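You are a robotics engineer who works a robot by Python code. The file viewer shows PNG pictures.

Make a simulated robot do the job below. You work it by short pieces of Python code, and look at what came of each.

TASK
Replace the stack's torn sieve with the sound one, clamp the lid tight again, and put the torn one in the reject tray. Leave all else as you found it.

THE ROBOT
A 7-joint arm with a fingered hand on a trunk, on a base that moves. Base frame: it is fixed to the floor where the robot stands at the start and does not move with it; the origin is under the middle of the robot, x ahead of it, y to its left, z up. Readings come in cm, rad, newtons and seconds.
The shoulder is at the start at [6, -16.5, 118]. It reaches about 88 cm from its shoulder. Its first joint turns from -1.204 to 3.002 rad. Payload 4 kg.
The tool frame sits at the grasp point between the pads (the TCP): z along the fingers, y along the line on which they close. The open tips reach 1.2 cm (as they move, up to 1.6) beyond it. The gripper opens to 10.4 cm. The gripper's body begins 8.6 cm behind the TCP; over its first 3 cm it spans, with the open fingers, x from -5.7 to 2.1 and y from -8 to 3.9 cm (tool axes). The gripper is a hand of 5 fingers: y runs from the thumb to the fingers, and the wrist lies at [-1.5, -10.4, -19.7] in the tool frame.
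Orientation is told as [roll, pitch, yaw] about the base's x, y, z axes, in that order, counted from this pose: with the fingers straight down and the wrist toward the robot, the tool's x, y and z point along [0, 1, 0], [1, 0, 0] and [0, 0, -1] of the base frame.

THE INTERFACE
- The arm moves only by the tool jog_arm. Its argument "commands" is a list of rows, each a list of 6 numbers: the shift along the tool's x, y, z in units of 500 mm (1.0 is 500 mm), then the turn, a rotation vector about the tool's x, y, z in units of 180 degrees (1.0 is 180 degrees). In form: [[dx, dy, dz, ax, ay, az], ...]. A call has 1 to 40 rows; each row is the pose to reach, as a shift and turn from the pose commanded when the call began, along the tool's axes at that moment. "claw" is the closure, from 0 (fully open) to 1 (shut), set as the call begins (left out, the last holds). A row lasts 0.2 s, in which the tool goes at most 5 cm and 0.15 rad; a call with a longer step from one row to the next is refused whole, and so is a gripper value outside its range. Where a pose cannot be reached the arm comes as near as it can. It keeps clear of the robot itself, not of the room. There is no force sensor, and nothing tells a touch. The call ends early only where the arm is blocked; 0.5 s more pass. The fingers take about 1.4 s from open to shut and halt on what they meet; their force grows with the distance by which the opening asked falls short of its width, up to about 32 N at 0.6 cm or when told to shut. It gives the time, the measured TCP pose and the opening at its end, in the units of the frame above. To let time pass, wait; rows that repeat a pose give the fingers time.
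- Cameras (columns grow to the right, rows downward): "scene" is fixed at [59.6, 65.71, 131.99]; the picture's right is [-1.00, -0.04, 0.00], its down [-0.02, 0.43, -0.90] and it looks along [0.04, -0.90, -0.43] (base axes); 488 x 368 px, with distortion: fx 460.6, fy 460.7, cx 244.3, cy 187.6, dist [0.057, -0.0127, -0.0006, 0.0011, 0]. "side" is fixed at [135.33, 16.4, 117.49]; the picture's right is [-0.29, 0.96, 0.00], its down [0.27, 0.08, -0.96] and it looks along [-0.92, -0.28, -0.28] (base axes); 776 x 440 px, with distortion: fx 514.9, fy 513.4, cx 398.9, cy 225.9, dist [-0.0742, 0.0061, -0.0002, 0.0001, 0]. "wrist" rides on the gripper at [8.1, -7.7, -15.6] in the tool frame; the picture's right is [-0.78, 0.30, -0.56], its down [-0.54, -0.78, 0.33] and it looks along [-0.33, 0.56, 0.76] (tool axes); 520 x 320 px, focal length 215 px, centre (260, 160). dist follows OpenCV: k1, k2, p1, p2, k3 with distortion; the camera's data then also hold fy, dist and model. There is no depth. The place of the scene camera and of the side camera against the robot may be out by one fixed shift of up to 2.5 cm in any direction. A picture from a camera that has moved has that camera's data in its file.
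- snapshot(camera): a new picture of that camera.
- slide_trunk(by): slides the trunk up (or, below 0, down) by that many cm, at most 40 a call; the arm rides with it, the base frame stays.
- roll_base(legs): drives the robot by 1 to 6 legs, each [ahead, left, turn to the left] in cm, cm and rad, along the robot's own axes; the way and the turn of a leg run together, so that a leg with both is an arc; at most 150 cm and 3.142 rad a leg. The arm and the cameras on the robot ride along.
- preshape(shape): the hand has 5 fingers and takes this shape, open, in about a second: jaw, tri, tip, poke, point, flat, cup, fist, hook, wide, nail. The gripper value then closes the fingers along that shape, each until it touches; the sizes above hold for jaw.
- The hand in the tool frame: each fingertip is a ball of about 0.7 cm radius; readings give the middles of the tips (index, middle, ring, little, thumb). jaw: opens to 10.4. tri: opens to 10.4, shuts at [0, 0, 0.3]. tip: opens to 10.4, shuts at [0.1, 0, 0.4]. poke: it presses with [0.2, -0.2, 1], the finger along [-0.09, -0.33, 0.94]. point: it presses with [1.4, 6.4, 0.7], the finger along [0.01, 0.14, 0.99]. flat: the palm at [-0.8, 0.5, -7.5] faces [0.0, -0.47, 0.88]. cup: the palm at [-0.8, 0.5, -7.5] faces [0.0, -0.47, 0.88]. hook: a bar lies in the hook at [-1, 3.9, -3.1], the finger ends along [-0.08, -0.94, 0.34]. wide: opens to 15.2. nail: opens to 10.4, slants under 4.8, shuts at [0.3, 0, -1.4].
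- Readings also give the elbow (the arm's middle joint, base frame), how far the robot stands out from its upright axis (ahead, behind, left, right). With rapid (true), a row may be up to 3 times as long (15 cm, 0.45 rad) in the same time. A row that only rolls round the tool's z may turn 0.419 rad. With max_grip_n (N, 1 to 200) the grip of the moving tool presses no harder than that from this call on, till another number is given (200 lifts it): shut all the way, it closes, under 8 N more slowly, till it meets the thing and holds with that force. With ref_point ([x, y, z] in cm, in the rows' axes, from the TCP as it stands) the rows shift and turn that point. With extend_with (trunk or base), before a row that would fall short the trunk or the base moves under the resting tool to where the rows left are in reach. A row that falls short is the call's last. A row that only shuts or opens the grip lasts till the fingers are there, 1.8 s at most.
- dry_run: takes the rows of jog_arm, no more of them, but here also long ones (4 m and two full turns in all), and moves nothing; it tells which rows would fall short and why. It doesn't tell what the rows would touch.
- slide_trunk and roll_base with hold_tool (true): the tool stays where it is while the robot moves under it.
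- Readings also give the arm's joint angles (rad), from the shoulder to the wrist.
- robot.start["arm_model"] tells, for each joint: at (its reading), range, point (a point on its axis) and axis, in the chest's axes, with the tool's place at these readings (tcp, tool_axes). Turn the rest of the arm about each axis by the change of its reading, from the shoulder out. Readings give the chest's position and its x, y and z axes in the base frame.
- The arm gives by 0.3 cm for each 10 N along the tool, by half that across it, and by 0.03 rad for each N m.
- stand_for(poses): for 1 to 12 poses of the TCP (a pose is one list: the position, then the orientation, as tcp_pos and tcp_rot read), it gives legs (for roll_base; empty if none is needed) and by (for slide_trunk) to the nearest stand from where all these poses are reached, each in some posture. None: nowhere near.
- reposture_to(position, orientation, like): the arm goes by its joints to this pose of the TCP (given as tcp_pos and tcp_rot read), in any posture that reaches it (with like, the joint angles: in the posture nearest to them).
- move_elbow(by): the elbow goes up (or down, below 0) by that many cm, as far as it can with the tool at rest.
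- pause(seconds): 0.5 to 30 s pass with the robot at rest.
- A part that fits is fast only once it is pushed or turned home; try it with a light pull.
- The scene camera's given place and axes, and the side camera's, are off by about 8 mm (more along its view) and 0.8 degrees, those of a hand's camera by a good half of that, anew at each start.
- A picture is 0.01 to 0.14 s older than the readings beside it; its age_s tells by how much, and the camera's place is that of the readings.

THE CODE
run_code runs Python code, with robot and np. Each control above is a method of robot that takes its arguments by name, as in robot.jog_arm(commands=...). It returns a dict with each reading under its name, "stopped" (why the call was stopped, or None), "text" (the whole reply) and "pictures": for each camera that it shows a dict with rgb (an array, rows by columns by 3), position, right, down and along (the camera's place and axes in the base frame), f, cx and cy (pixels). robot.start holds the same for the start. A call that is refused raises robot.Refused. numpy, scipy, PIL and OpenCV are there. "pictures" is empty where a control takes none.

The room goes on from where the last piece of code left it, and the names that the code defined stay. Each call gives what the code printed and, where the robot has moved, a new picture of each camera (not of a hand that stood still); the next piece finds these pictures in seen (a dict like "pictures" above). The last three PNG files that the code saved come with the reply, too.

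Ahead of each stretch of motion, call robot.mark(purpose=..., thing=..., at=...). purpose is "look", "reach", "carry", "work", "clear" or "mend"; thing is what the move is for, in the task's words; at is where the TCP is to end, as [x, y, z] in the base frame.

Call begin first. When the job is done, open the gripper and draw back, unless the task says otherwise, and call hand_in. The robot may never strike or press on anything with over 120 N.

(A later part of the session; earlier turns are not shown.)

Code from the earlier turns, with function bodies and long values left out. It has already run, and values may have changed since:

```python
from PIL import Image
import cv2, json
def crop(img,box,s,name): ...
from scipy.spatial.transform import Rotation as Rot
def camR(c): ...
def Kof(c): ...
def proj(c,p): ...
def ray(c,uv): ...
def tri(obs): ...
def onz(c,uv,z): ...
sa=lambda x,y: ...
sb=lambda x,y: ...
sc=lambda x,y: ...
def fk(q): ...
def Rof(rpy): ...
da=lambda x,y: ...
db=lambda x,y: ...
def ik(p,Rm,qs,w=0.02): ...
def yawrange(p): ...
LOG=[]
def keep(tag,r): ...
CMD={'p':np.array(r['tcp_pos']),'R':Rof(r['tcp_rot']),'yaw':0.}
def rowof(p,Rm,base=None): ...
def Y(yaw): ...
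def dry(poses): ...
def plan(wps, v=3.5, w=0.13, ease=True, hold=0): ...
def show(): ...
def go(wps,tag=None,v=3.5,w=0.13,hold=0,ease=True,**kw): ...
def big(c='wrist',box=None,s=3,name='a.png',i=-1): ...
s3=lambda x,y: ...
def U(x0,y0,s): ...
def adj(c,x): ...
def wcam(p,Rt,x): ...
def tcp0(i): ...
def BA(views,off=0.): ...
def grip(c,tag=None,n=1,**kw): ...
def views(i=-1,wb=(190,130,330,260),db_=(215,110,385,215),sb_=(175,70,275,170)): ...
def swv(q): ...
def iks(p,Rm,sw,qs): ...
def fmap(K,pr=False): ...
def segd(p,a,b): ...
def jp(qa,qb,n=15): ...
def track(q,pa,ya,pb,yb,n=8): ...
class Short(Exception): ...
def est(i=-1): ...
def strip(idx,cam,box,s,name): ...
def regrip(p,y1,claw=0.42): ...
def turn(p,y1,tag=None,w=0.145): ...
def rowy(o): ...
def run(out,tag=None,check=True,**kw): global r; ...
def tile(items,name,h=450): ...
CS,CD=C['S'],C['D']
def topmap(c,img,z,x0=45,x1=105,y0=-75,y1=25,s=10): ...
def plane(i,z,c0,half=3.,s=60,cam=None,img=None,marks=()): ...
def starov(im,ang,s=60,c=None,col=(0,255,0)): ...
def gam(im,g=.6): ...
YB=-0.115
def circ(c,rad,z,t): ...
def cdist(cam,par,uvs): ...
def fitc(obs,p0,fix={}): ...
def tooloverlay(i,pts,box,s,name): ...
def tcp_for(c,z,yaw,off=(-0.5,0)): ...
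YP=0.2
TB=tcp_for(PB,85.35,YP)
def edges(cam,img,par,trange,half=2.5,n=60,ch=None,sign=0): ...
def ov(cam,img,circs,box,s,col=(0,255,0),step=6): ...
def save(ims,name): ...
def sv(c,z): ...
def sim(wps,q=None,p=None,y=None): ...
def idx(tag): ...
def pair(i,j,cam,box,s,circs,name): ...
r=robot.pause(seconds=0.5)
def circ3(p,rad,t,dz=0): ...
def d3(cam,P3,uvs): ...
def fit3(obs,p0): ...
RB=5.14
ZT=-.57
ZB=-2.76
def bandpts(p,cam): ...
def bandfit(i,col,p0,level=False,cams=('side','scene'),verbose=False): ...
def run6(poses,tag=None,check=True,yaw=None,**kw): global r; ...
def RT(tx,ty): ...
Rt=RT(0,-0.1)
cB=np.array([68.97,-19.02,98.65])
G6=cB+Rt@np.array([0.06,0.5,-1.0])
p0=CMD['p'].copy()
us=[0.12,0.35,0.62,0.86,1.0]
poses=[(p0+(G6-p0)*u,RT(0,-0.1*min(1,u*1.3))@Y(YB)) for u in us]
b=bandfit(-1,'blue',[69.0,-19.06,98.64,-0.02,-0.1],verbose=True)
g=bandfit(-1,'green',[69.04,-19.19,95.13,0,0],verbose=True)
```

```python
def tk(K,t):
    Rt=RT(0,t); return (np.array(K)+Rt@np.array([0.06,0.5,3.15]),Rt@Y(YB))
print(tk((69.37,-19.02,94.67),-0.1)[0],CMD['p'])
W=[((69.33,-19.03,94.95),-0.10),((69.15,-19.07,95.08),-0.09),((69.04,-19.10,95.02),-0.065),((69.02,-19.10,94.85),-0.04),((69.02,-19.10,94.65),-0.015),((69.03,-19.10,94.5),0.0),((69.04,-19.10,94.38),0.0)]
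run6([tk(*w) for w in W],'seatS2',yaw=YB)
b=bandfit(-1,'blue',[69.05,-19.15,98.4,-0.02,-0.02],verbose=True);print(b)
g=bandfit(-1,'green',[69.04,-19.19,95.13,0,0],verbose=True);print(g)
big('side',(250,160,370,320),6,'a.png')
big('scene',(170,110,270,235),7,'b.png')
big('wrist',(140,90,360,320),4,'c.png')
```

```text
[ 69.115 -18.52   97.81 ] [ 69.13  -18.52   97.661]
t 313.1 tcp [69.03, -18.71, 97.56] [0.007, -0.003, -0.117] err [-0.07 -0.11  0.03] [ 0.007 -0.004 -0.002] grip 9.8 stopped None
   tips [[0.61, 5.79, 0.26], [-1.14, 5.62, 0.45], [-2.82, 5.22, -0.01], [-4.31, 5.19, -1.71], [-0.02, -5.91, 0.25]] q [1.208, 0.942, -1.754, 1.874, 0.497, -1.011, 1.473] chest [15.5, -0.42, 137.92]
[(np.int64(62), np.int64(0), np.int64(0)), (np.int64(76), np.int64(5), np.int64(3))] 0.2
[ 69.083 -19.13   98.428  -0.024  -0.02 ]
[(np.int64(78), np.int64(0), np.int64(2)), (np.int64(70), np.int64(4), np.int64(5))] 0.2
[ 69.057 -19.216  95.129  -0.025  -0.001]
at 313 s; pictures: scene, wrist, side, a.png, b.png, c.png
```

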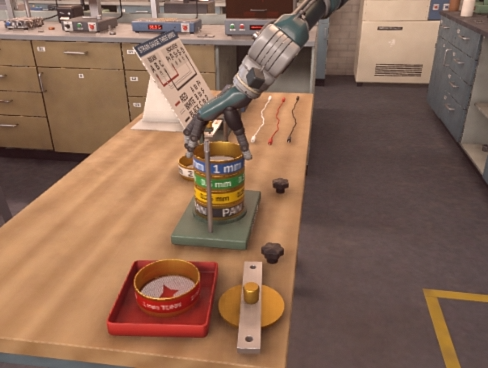

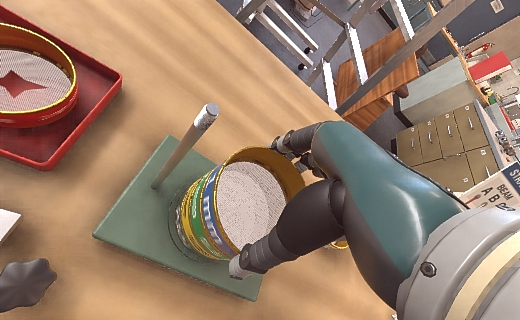

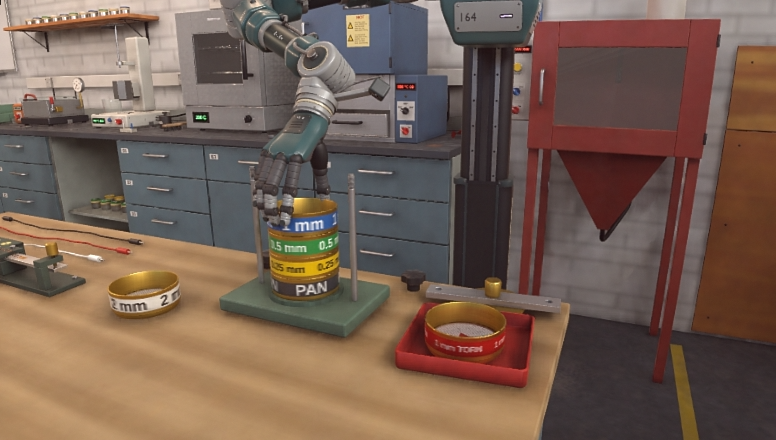

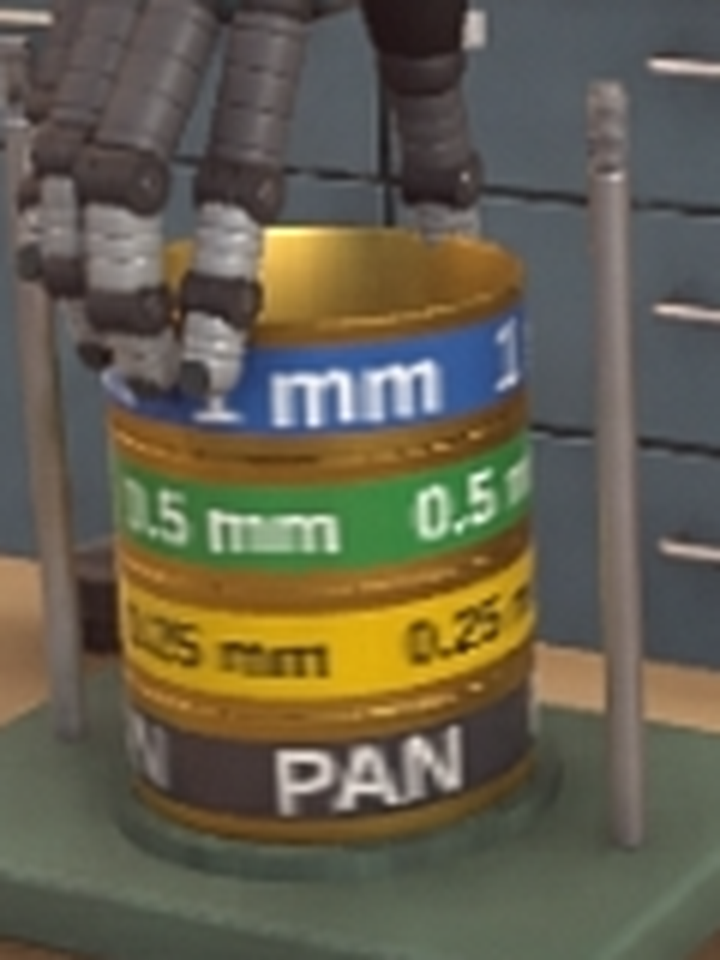

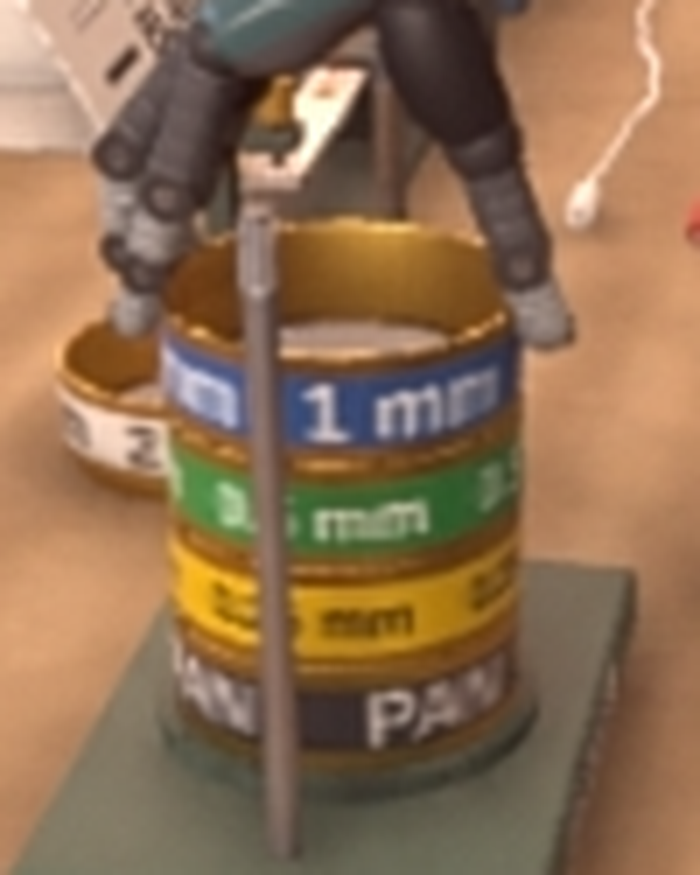

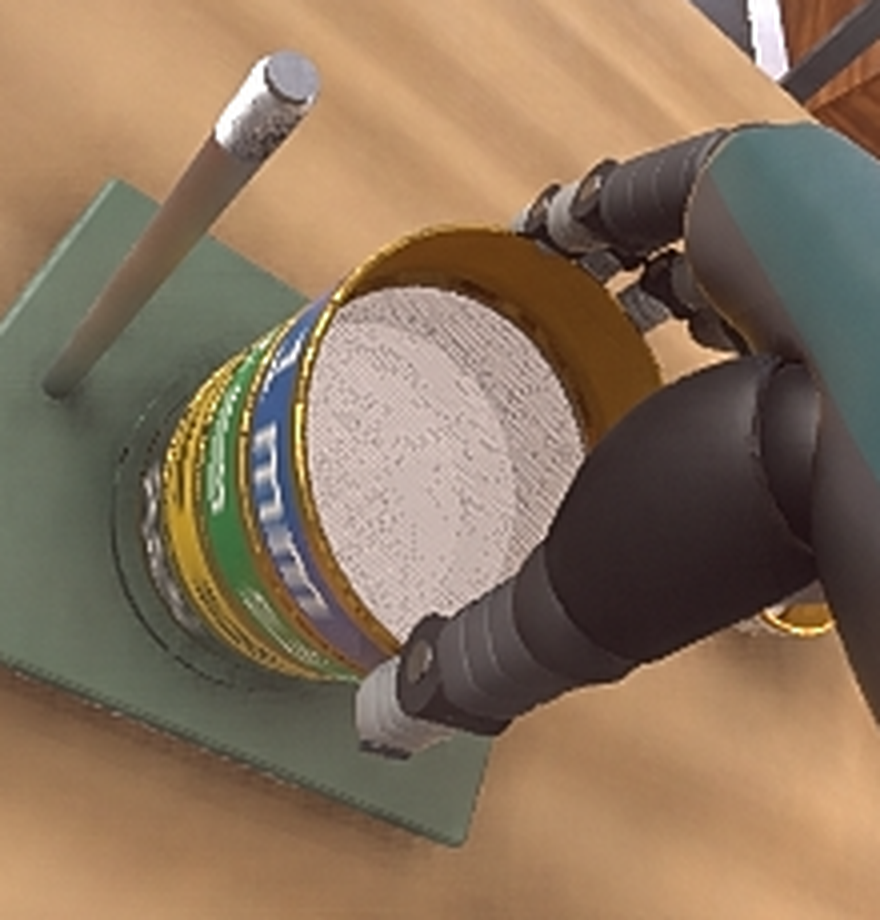

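```python
p=CMD['p'].copy()
run([np.r_[p+[0.13,-0.01,-0.03],YB],np.r_[p+[0.24,-0.02,-0.08],YB],np.r_[p+[0.24,-0.02,-0.17],YB]],'seatS3')
b=bandfit(-1,'blue',[69.25,-19.15,98.3,-0.02,-0.0],verbose=True);print(b)
g=bandfit(-1,'green',[69.1,-19.19,95.13,0,0],verbose=True);print(g)
big('side',(250,160,370,320),6,'a.png')
big('scene',(170,110,270,235),7,'b.png')
```

```text
t 314.0 tcp [69.39, -18.53, 97.47] [-0.001, 0.004, -0.117] err [0.05 0.09 0.11] [-0.001  0.004 -0.002] grip 9.63 stopped None
   tips [[0.5, 5.67, 0.36], [-1.02, 5.46, 0.4], [-2.82, 5.12, 0.04], [-4.31, 5.19, -1.71], [-0.15, -5.92, 0.17]] q [1.211, 0.932, -1.754, 1.861, 0.51, -1.014, 1.463] chest [15.45, -0.4, 137.92]
[(np.int64(61), np.int64(0), np.int64(0)), (np.int64(76), np.int64(5), np.int64(3))] 0.19
[ 69.199 -19.157  98.324  -0.017   0.001]
[(np.int64(79), np.int64(0), np.int64(3)), (np.int64(70), np.int64(4), np.int64(5))] 0.2
[ 69.07  -19.193  95.14   -0.021   0.01 ]
at 314 s; pictures: scene, wrist, side, a.png, b.png
```

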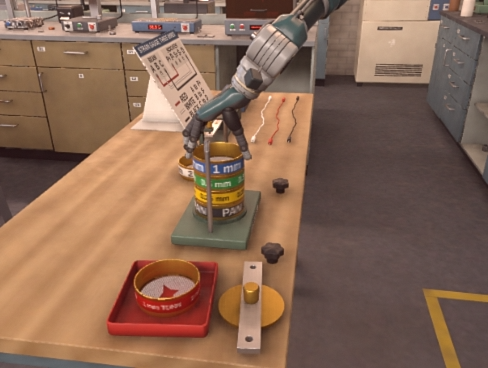

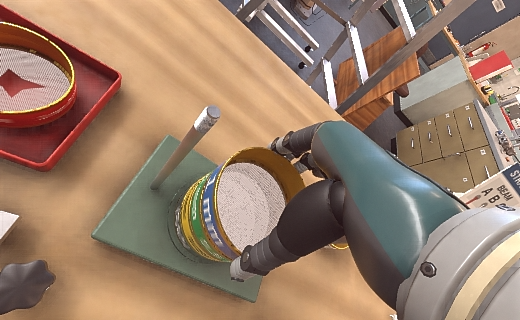

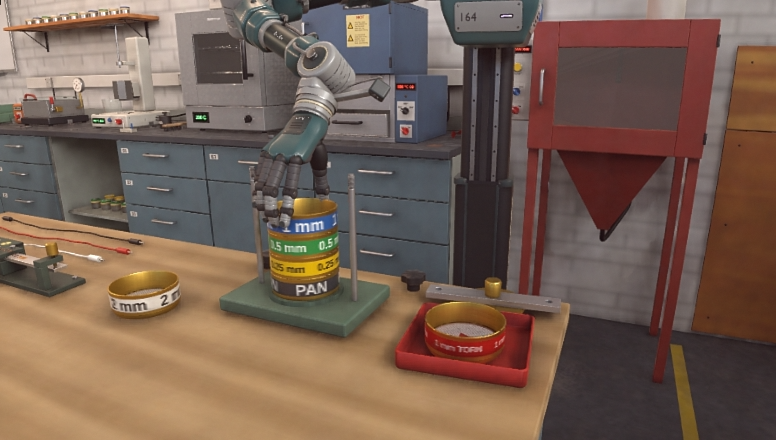

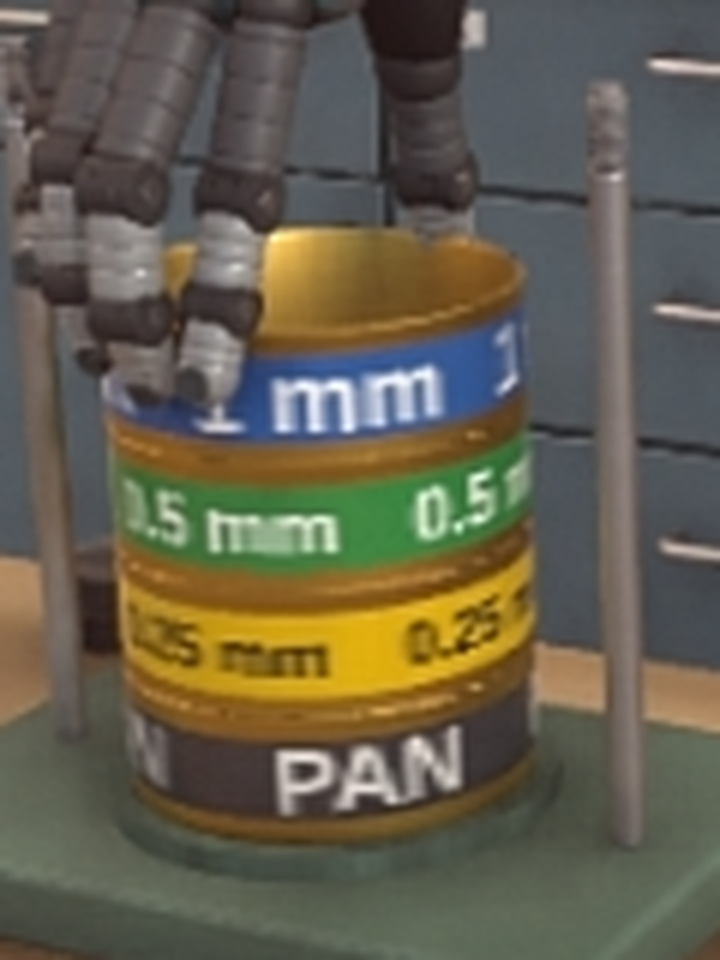

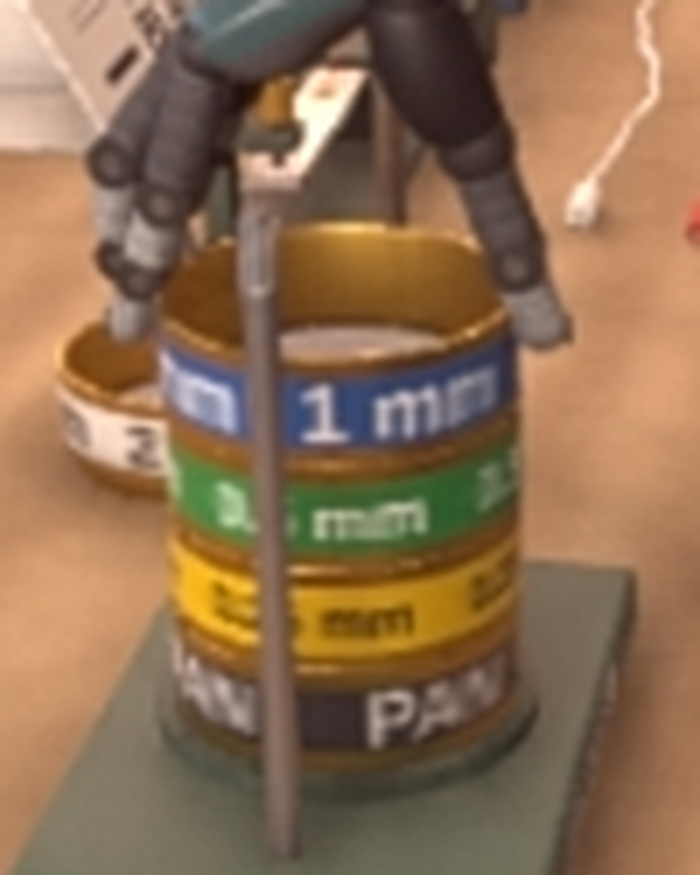

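```python
w=bandfit(-1,'white',[76.95,-43.15,86.25,0,0],verbose=True,cams=('side',),level=True);print(w)
for t in ['down2','rel2','overT','liftT']:
    i=idx(t); print(t,LOG[i]['r']['tcp_pos'],LOG[i]['r']['tcp_rot'],LOG[i]['r']['fingertips'])
    print('   ',bandfit(i,'white',[76.95,-43.15,86.25,0,0],cams=('side',),level=True))
print([l['tag'] for l in LOG])
print(TB,YP,tcp_for((76.95,-43.15),85.35,0.2))
strip([idx('rel2'),-1],'side',(95,250,195,330),6,'a.png')
```

```text
[(np.int64(78), np.int64(3), np.int64(2))] 0.11
[ 76.427 -43.742  86.002  -0.     -0.   ]
down2 [76.97, -42.59, 85.38] [-0.002, -0.007, 0.196] [[0.55, 5.44, 0.45], [-1.1, 5.4, 0.46], [-2.71, 5.02, 0.04], [-4.24, 4.91, -1.49], [0.11, -5.74, 0.25]]
    [ 76.251 -43.887  85.91    0.     -0.   ]
rel2 [77.06, -42.37, 91.01] [0.0, 0.001, 0.197] [[0.55, 7.03, -0.46], [-1.19, 6.97, -0.28], [-2.71, 7.09, -0.59], [-4.32, 6.63, -2.58], [-0.03, -7.02, -0.49]]
    [ 76.619 -43.553  86.114  -0.     -0.   ]
overT [69.48, -18.58, 100.56] [0.003, 0.001, -0.112] [[0.55, 7.03, -0.46], [-1.19, 6.97, -0.28], [-2.71, 7.09, -0.59], [-4.32, 6.63, -2.58], [-0.03, -7.02, -0.49]]
    [ 76.467 -43.704  86.024  -0.     -0.   ]
liftT [69.37, -18.76, 99.43] [0.003, 0.001, -0.113] [[0.59, 5.75, 0.35], [-1.09, 5.68, 0.39], [-2.69, 5.34, -0.01], [-4.33, 5.18, -1.64], [-0.16, -5.99, 0.09]]
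    [ 76.555 -43.619  86.077  -0.     -0.   ]
['start', 'stand', 'in1', 'overR', 'gripR', 'mend', 'repost', 'atR', 'gripR', 'turnR1', 'turnR1b', 'turnR2', 'pullR2', 'turnR3', 'turnR4', 'turnR5', 'turnR6', 'liftR', 'overPR', 'downPR', 'relPR', 'overL', 'gripL', 'turnL1', 'turnL2', 'turnL3', 'turnL4', 'turnL5', 'turnL6', 'downPL', 'relPL', 'overG', 'gripG', 'liftG1', 'reopenG', 'atBar', 'gripBar', 'gripBar2', 'liftBar1', 'liftBar2', 'downLid', 'relLid', 'over2', 'grip2', 'lift2a', 'down2', 'rel2', 'overT', 'gripT', 'liftT', 'downT', 'relT', 'overS', 'gripS', 'liftS', 'overSeatS', 'slip', 'slip2', 'back1', 'back2', 'notch', 'press1', 'press2', 'drag1', 'overS2', 'now', 'downS2', 'gripS2', 'seatS2', 'seatS3']
[ 76.901 -42.51   85.35 ] 0.2 [ 76.851 -42.66   85.35 ]
at 314 s; pictures: a.png
```

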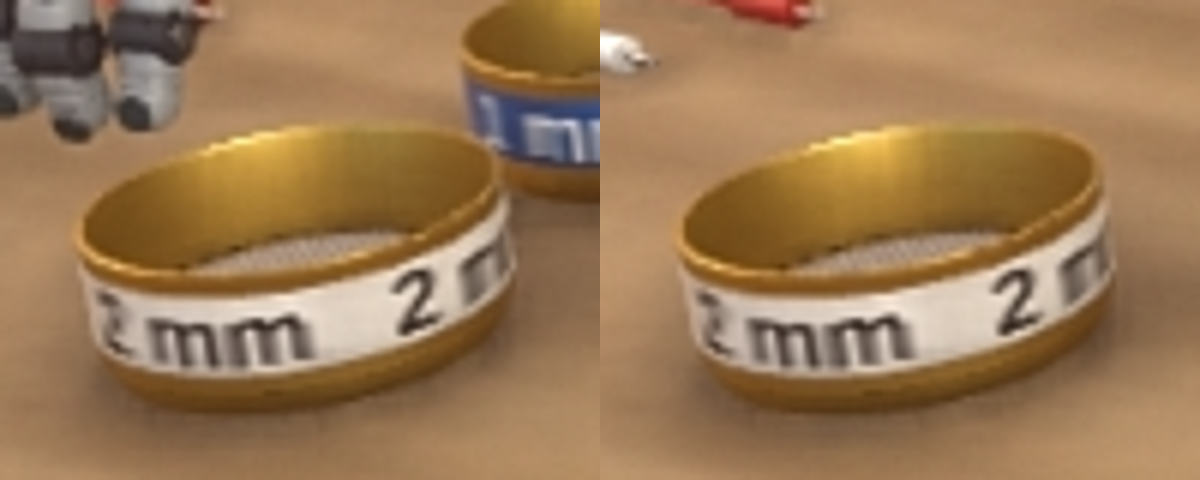

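```python
p=CMD['p'].copy()
robot.mark(purpose='clear',thing='sound sieve',at=[float(p[0]),float(p[1]),103.0])
run([np.r_[p,YB]]*2+[np.r_[p+[0,0,z],YB] for z in (0.6,2.2,4.6)],claw=0.17)
TB2=np.array([76.87,-42.6,85.3])
robot.mark(purpose='reach',thing='2 mm sieve',at=[float(x) for x in TB2])
go([((69.8,-19.5,105.3),YB),((72.5,-26,106.3),-0.03),((76,-37,103),0.12),((76.87,-42.4,96),0.2),((76.87,-42.6,91),0.2),(TB2,0.2)],'at2',v=3.8)
b=bandfit(-1,'blue',[69.25,-19.15,98.3,-0.02,-0.0],verbose=True);print(b)
g=bandfit(-1,'green',[69.1,-19.19,95.13,0,0],verbose=True);print(g)
strip([idx('down2'),-1],'side',(95,230,195,330),6,'a.png')
strip([idx('down2'),-1],'wrist',(170,100,360,320),3,'b.png')
big('side',(250,160,370,320),6,'c.png')
```

```text
t 316.3 tcp [69.21, -18.52, 101.99] [-0.003, -0.002, -0.12] err [-0.13  0.1   0.03] [-0.003 -0.002 -0.005] grip 12.6 stopped None
   tips [[0.48, 7.04, -0.41], [-1.14, 7.03, -0.31], [-2.83, 7.04, -0.71], [-4.33, 6.71, -2.64], [-0.02, -7.05, -0.34]] q [1.285, 0.972, -1.735, 1.941, 0.583, -1.077, 1.422] chest [15.65, -0.35, 138.24]
t 320.2 tcp [76.97, -42.44, 85.28] [-0.003, 0.005, 0.201] err [ 0.1   0.16 -0.02] [-0.004  0.004  0.001] grip 12.6 stopped None
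   tips [[0.48, 7.04, -0.41], [-1.14, 7.03, -0.31], [-2.83, 7.04, -0.71], [-4.33, 6.71, -2.64], [-0.02, -7.05, -0.34]] q [0.908, 0.829, -1.47, 0.724, 2.08, -0.405, -0.74] chest [15.69, -0.52, 138.23]
[(np.int64(77), np.int64(0), np.int64(0)), (np.int64(76), np.int64(7), np.int64(6))] 0.2
[ 69.197 -19.083  98.325  -0.005   0.007]
[(np.int64(78), np.int64(0), np.int64(3)), (np.int64(69), np.int64(4), np.int64(6))] 0.2
[ 69.094 -19.217  95.12   -0.018   0.005]
at 320 s; pictures: scene, wrist, side, a.png, b.png, c.png
```

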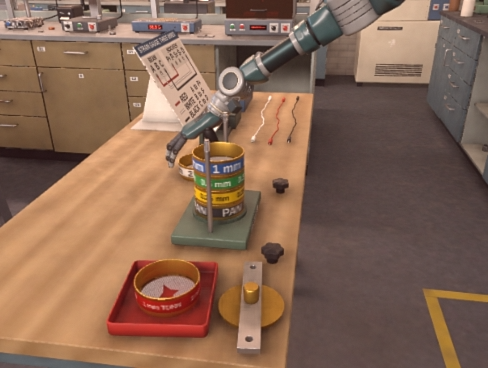

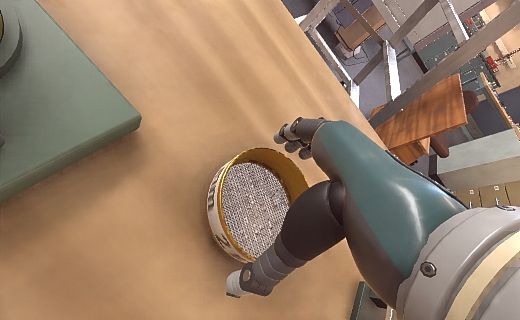

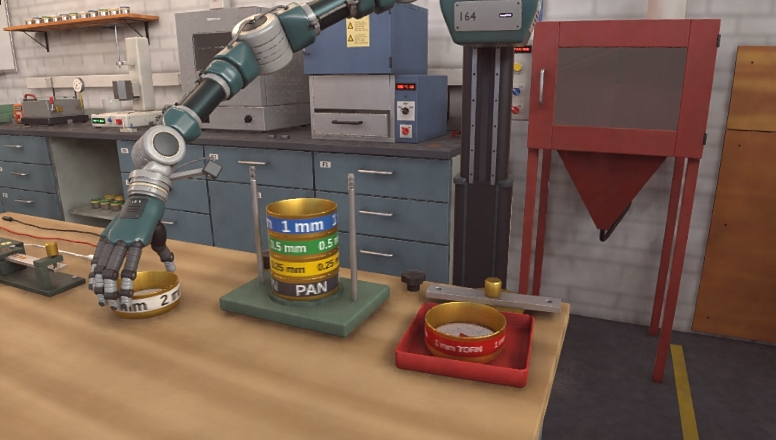

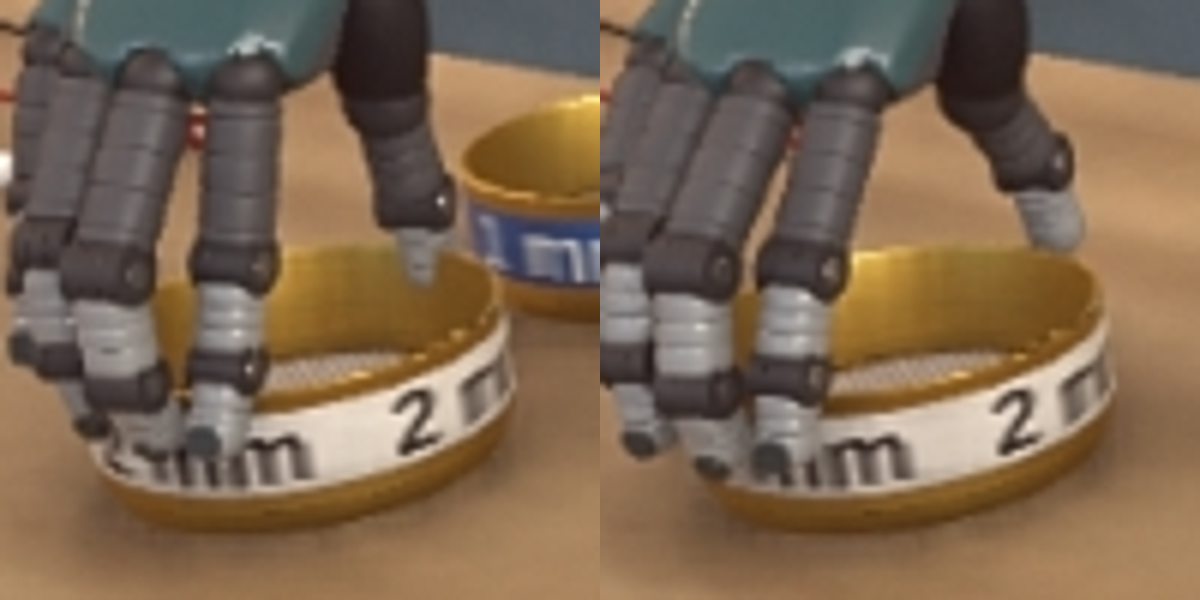

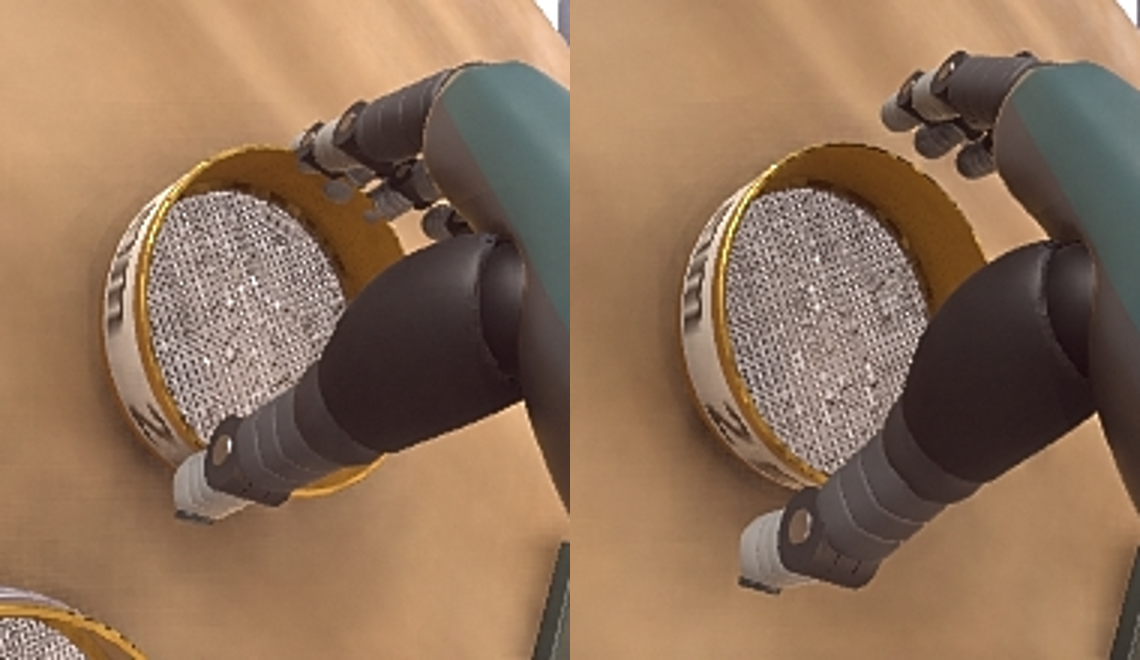

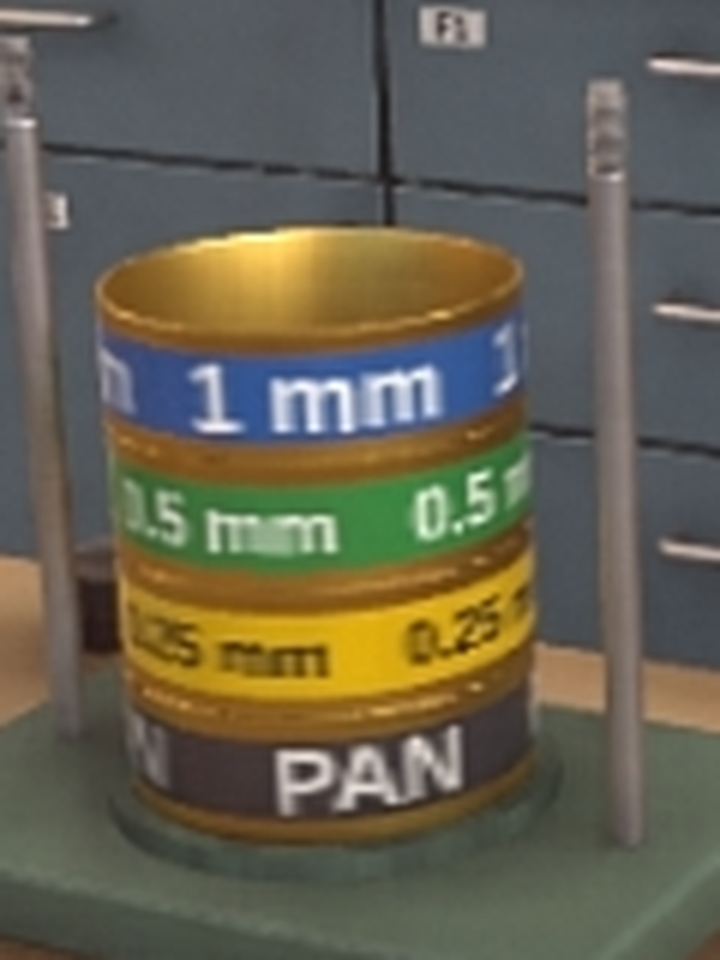

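```python
grip(1.0,'grip2b',n=2,max_grip_n=18)
ft=np.array(r['fingertips'])
assert ft[4,1]<-5.5 and ft[0,1]>5.3, ft
S2b=np.array([69.28,-18.62,102.1])
robot.mark(purpose='carry',thing='2 mm sieve',at=[69.28,-18.62,100.55])
go([((76.87,-42.6,89),0.2),((76.7,-42,100),0.17),((75.6,-38,106.5),0.1),((73.8,-32.5,108.4),0.03),((70.6,-22.3,108.4),-0.08),((69.4,-18.9,106.5),YB),((69.28,-18.62,104.3),YB),(S2b,YB)],'overSeat2',v=3.6)
ft=np.array(r['fingertips'])
if ft[4,1]>-5.2 or ft[0,1]<5.0:
    print('SLIP'); grip(0.3)
w=bandfit(-1,'white',[69.25,-19.15,103.0,0,0],verbose=True);print(w)
b=bandfit(-1,'blue',[69.2,-19.1,98.3,-0.02,-0.0],verbose=True);print(b)
big('side',(250,150,370,310),6,'a.png')
big('scene',(170,100,270,225),7,'b.png')
big('wrist',(140,90,360,320),4,'c.png')
```

```text
t 322.0 tcp [76.96, -42.6, 85.53] [0.0, 0.005, 0.2] err [0.09 0.   0.23] [-0.001  0.005 -0.   ] grip 9.97 stopped None
   tips [[0.57, 5.71, 0.28], [-1.13, 5.58, 0.47], [-2.81, 5.28, 0.07], [-4.2, 5.07, -1.62], [0.11, -5.96, 0.08]] q [0.913, 0.827, -1.473, 0.717, 2.079, -0.415, -0.738] chest [15.5, -0.5, 138.13]
t 326.3 tcp [69.28, -18.65, 102.1] [0.0, 0.0, -0.114] err [ 0.   -0.03  0.  ] [0.    0.    0.001] grip 9.56 stopped None
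   tips [[0.52, 5.65, 0.39], [-1.13, 5.58, 0.47], [-2.74, 5.29, 0.15], [-4.2, 5.07, -1.62], [0.03, -5.89, 0.15]] q [1.349, 0.967, -1.813, 1.937, 0.595, -1.047, 1.45] chest [15.69, -0.39, 138.36]
[(np.int64(70), np.int64(2), np.int64(3)), (np.int64(75), np.int64(5), np.int64(0))] 0.1
[ 69.21  -19.483 102.767   0.044  -0.021]
[(np.int64(77), np.int64(0), np.int64(0)), (np.int64(72), np.int64(7), np.int64(6))] 0.19
[ 69.171 -19.081  98.293  -0.001   0.003]
at 326 s; pictures: scene, wrist, side, a.png, b.png, c.png
```

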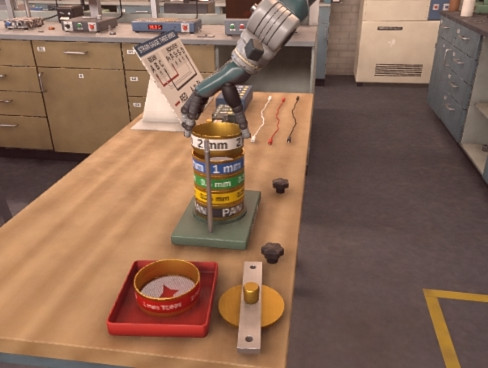

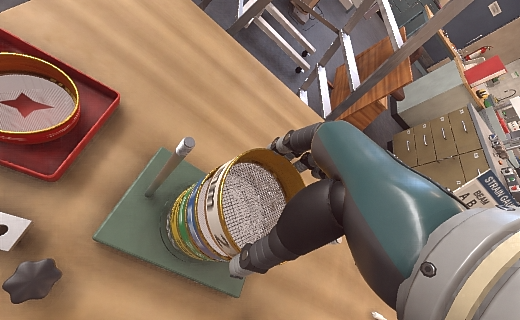

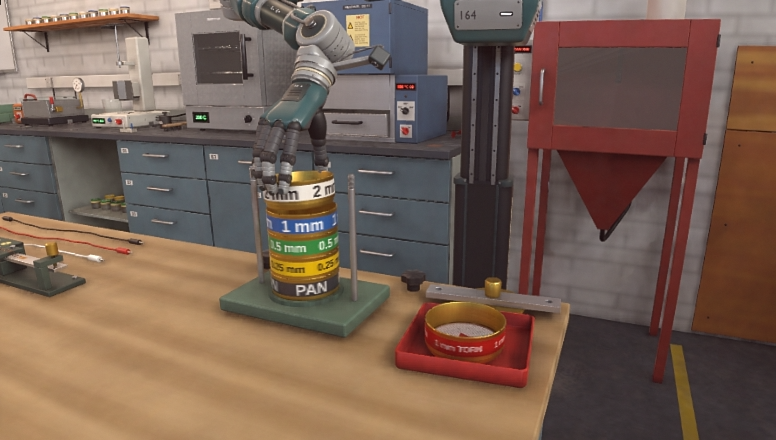

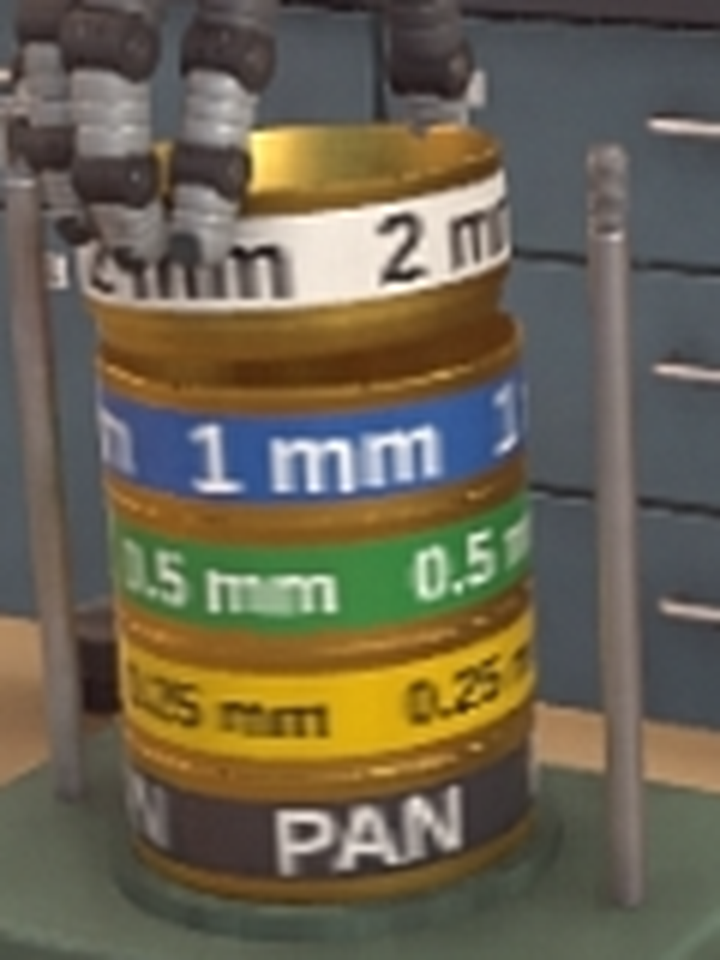

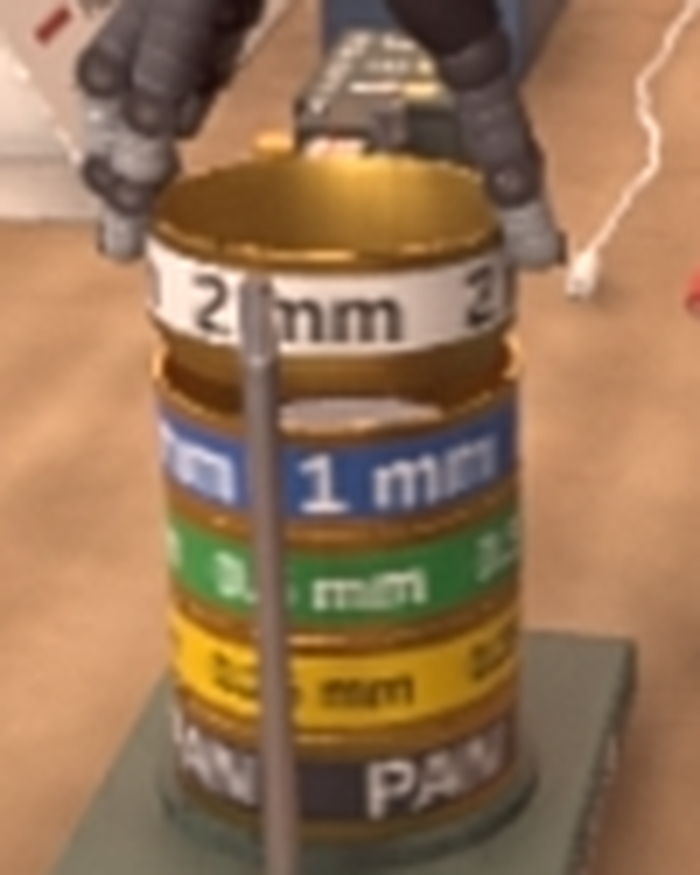

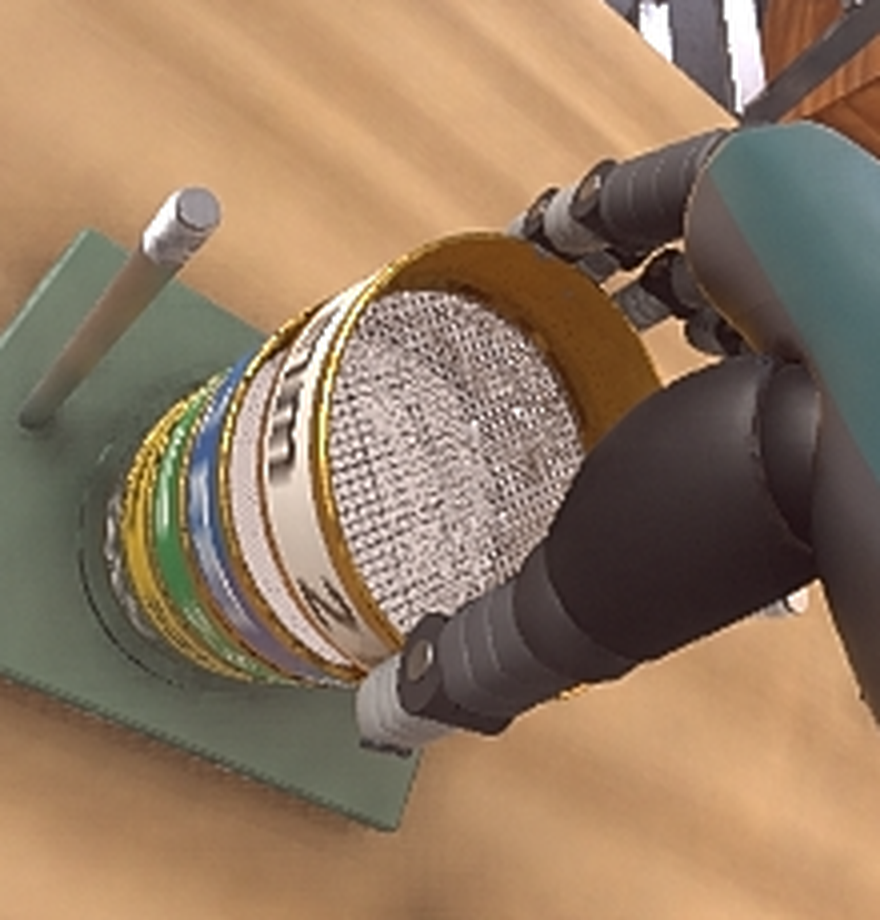

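```python
for t in ['relLid','over2','grip2','lift2a']:
    i=idx(t)
    z0=101.45 if t!='lift2a' else 101.45+LOG[i]['r']['tcp_pos'][2]-100.6
    print(t,LOG[i]['r']['tcp_pos'],LOG[i]['r']['tcp_rot'],'white',bandfit(i,'white',[69.3,-19.17,z0,0,0]),'red',bandfit(i,'red',[69.3,-19.17,98.3,0,0]),'green',bandfit(i,'green',[69.3,-19.17,95.13,0,0]))
print(RB,ZT,ZB)
```

```text
relLid [61.51, 8.66, 90.88] [0.002, 0.001, -0.004] white [ 69.327 -19.169 101.452  -0.007  -0.001] red [ 69.209 -19.192  98.335  -0.021   0.02 ] green [ 69.287 -19.202  95.142  -0.022   0.006]
over2 [69.21, -18.64, 104.01] [0.003, 0.003, -0.115] white [ 69.313 -19.149 101.454  -0.005   0.001] red [ 69.218 -19.187  98.337  -0.02    0.021] green [ 69.3   -19.19   95.139  -0.02    0.003]
grip2 [69.23, -18.52, 100.71] [0.004, 0.002, -0.115] white [ 69.431 -19.245 101.474  -0.014  -0.004] red [ 69.251 -19.243  98.303  -0.016   0.018] green [ 69.292 -19.215  95.14   -0.018   0.01 ]
lift2a [69.24, -18.69, 102.64] [0.004, 0.002, -0.118] white [ 69.398 -19.352 103.182  -0.035   0.007] red [ 69.244 -19.307  98.309  -0.015   0.018] green [ 69.3   -19.256  95.143  -0.02    0.007]
5.14 -0.57 -2.76
at 326 s; pictures: none, as the robot has not moved
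```

```python
def wov(i,items,box,s,name,cam='wrist'):
    c=est(i)[2] if cam=='wrist' else {'side':CD,'scene':CS}[cam]
    im=np.array(Image.fromarray(LOG[i]['pics'][cam]['rgb']).crop(box).resize(((box[2]-box[0])*s,(box[3]-box[1])*s),Image.LANCZOS))
    for p,rad,dz,col in items:
        uv=(proj(c,circ3(np.array(p,float),rad,np.radians(np.arange(0,360,5)),dz))+.5-np.array(box[:2]))*s
        for u in uv:cv2.circle(im,tuple(int(round(x)) for x in u),1,col,-1)
    Image.fromarray(im).save(name)
G_=(0,255,0);R_=(255,0,0);B_=(0,255,255)
it=[(w,5.1,0,G_),(w,5.14,-0.57,G_),(w,5.14,-2.76,G_),(w,4.8,-4.0,R_),(b,5.1,0,B_),(b,5.14,-0.57,B_)]
wov(-1,it,(170,130,320,280),7,'a.png')
wov(-1,it,(255,160,350,245),11,'b.png','side')
wov(-1,it,(185,115,255,185),14,'c.png','scene')
```

```text
at 326 s; pictures: a.png, b.png, c.png
```

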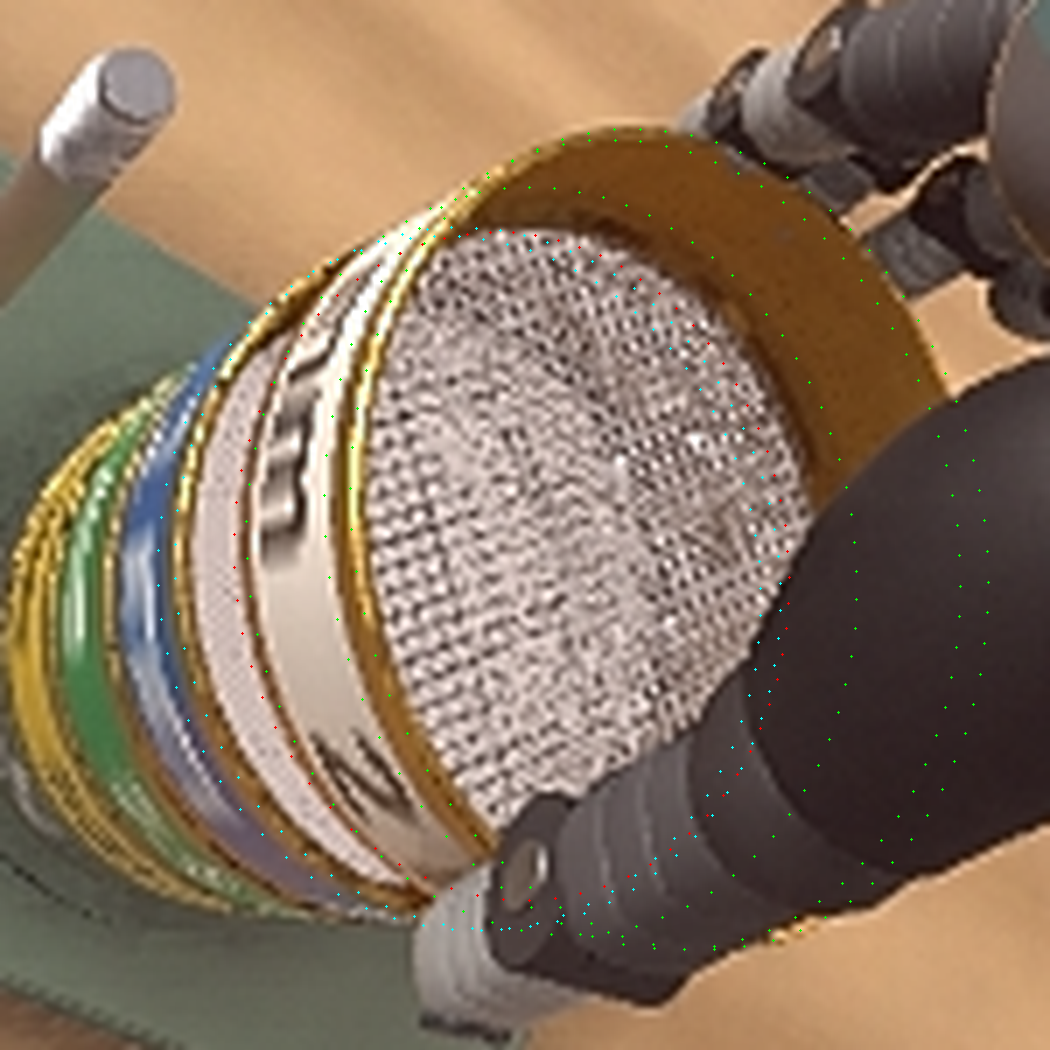

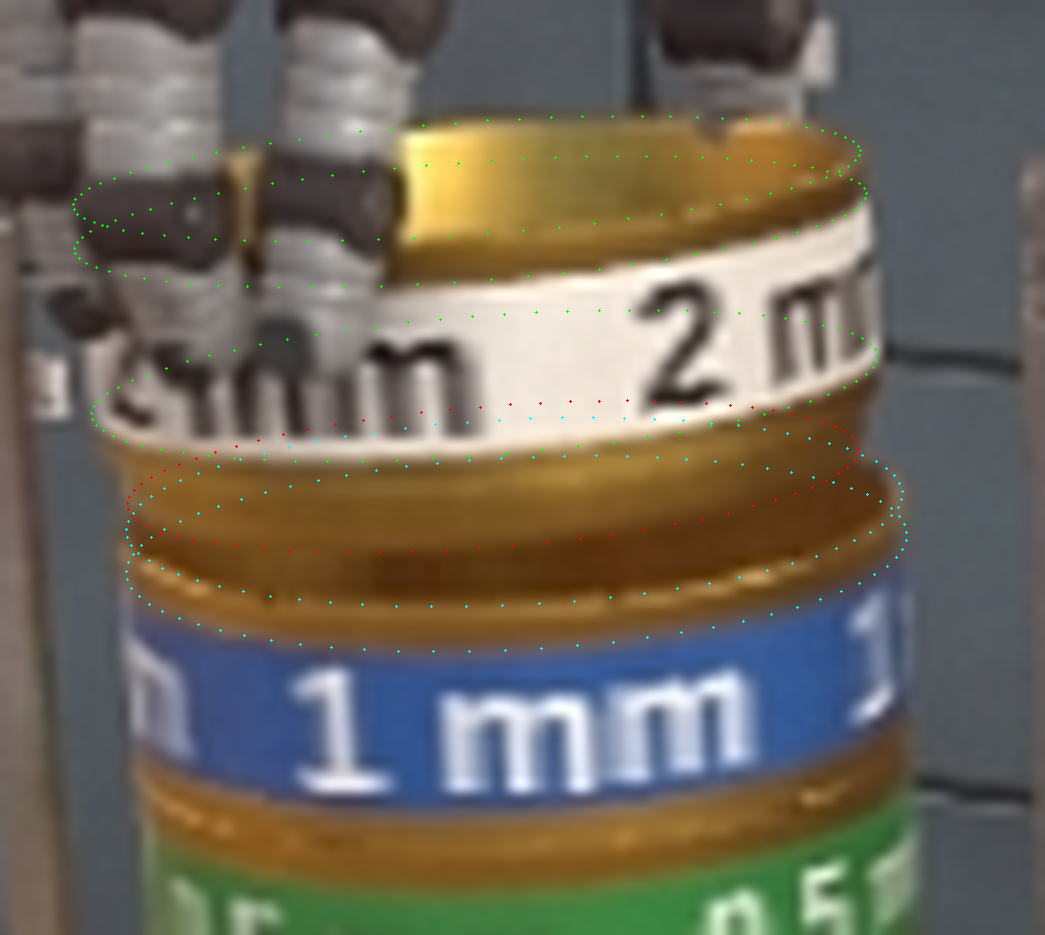

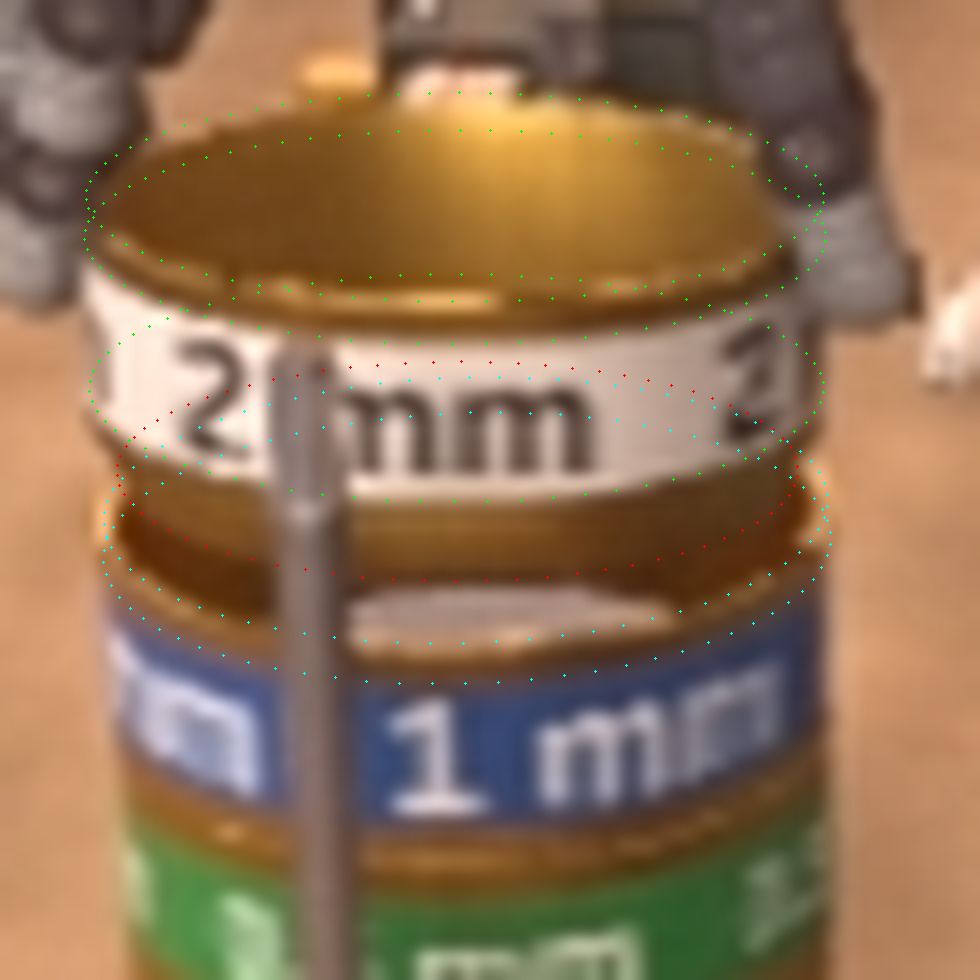

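```python
K0=w[:3]+RT(w[3],w[4])@np.array([0,0,-4.0]);print(K0)
p0=CMD['p'].copy();Rh=CMD['R'].copy()
def tk2(K,u):
    Rc=RT(-0.048*u,0.022*u); return (np.array(K)+Rc@(p0-K0),Rc@Rh)
W=[((69.23,-19.18,98.76),0.6),((69.19,-19.09,98.65),1.0),((69.19,-19.09,98.4),1),((69.19,-19.09,98.1),1),((69.2,-19.09,97.8),1),((69.22,-19.1,97.58),1)]
run6([tk2(*x) for x in W],'seat2')
w2=bandfit(-1,'white',[69.25,-19.12,101.6,0,0],verbose=True);print(w2)
b2=bandfit(-1,'blue',[69.2,-19.1,98.3,-0.02,-0.0],verbose=True);print(b2)
big('side',(250,150,370,310),6,'a.png')
big('scene',(170,100,270,225),7,'b.png')
big('wrist',(140,90,360,320),4,'c.png')
```

```text
[ 69.292 -19.308  98.771]
t 328.0 tcp [69.33, -18.18, 101.05] [-0.047, 0.016, -0.114] err [0.05 0.07 0.18] [ 0.003 -0.001  0.001] grip 9.58 stopped None
   tips [[0.52, 5.65, 0.39], [-1.13, 5.58, 0.47], [-2.74, 5.29, 0.15], [-4.2, 5.07, -1.62], [0.03, -5.89, 0.15]] q [1.337, 0.92, -1.82, 1.909, 0.592, -1.093, 1.445] chest [15.7, -0.38, 138.36]
[(np.int64(67), np.int64(0), np.int64(3)), (np.int64(73), np.int64(7), np.int64(0))] 0.11
[ 69.229 -19.171 101.581  -0.004  -0.001]
[(np.int64(77), np.int64(0), np.int64(0)), (np.int64(71), np.int64(7), np.int64(7))] 0.19
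[ 69.15  -19.073  98.292  -0.001   0.002]
at 328 s; pictures: scene, wrist, side, a.png, b.png, c.png
```

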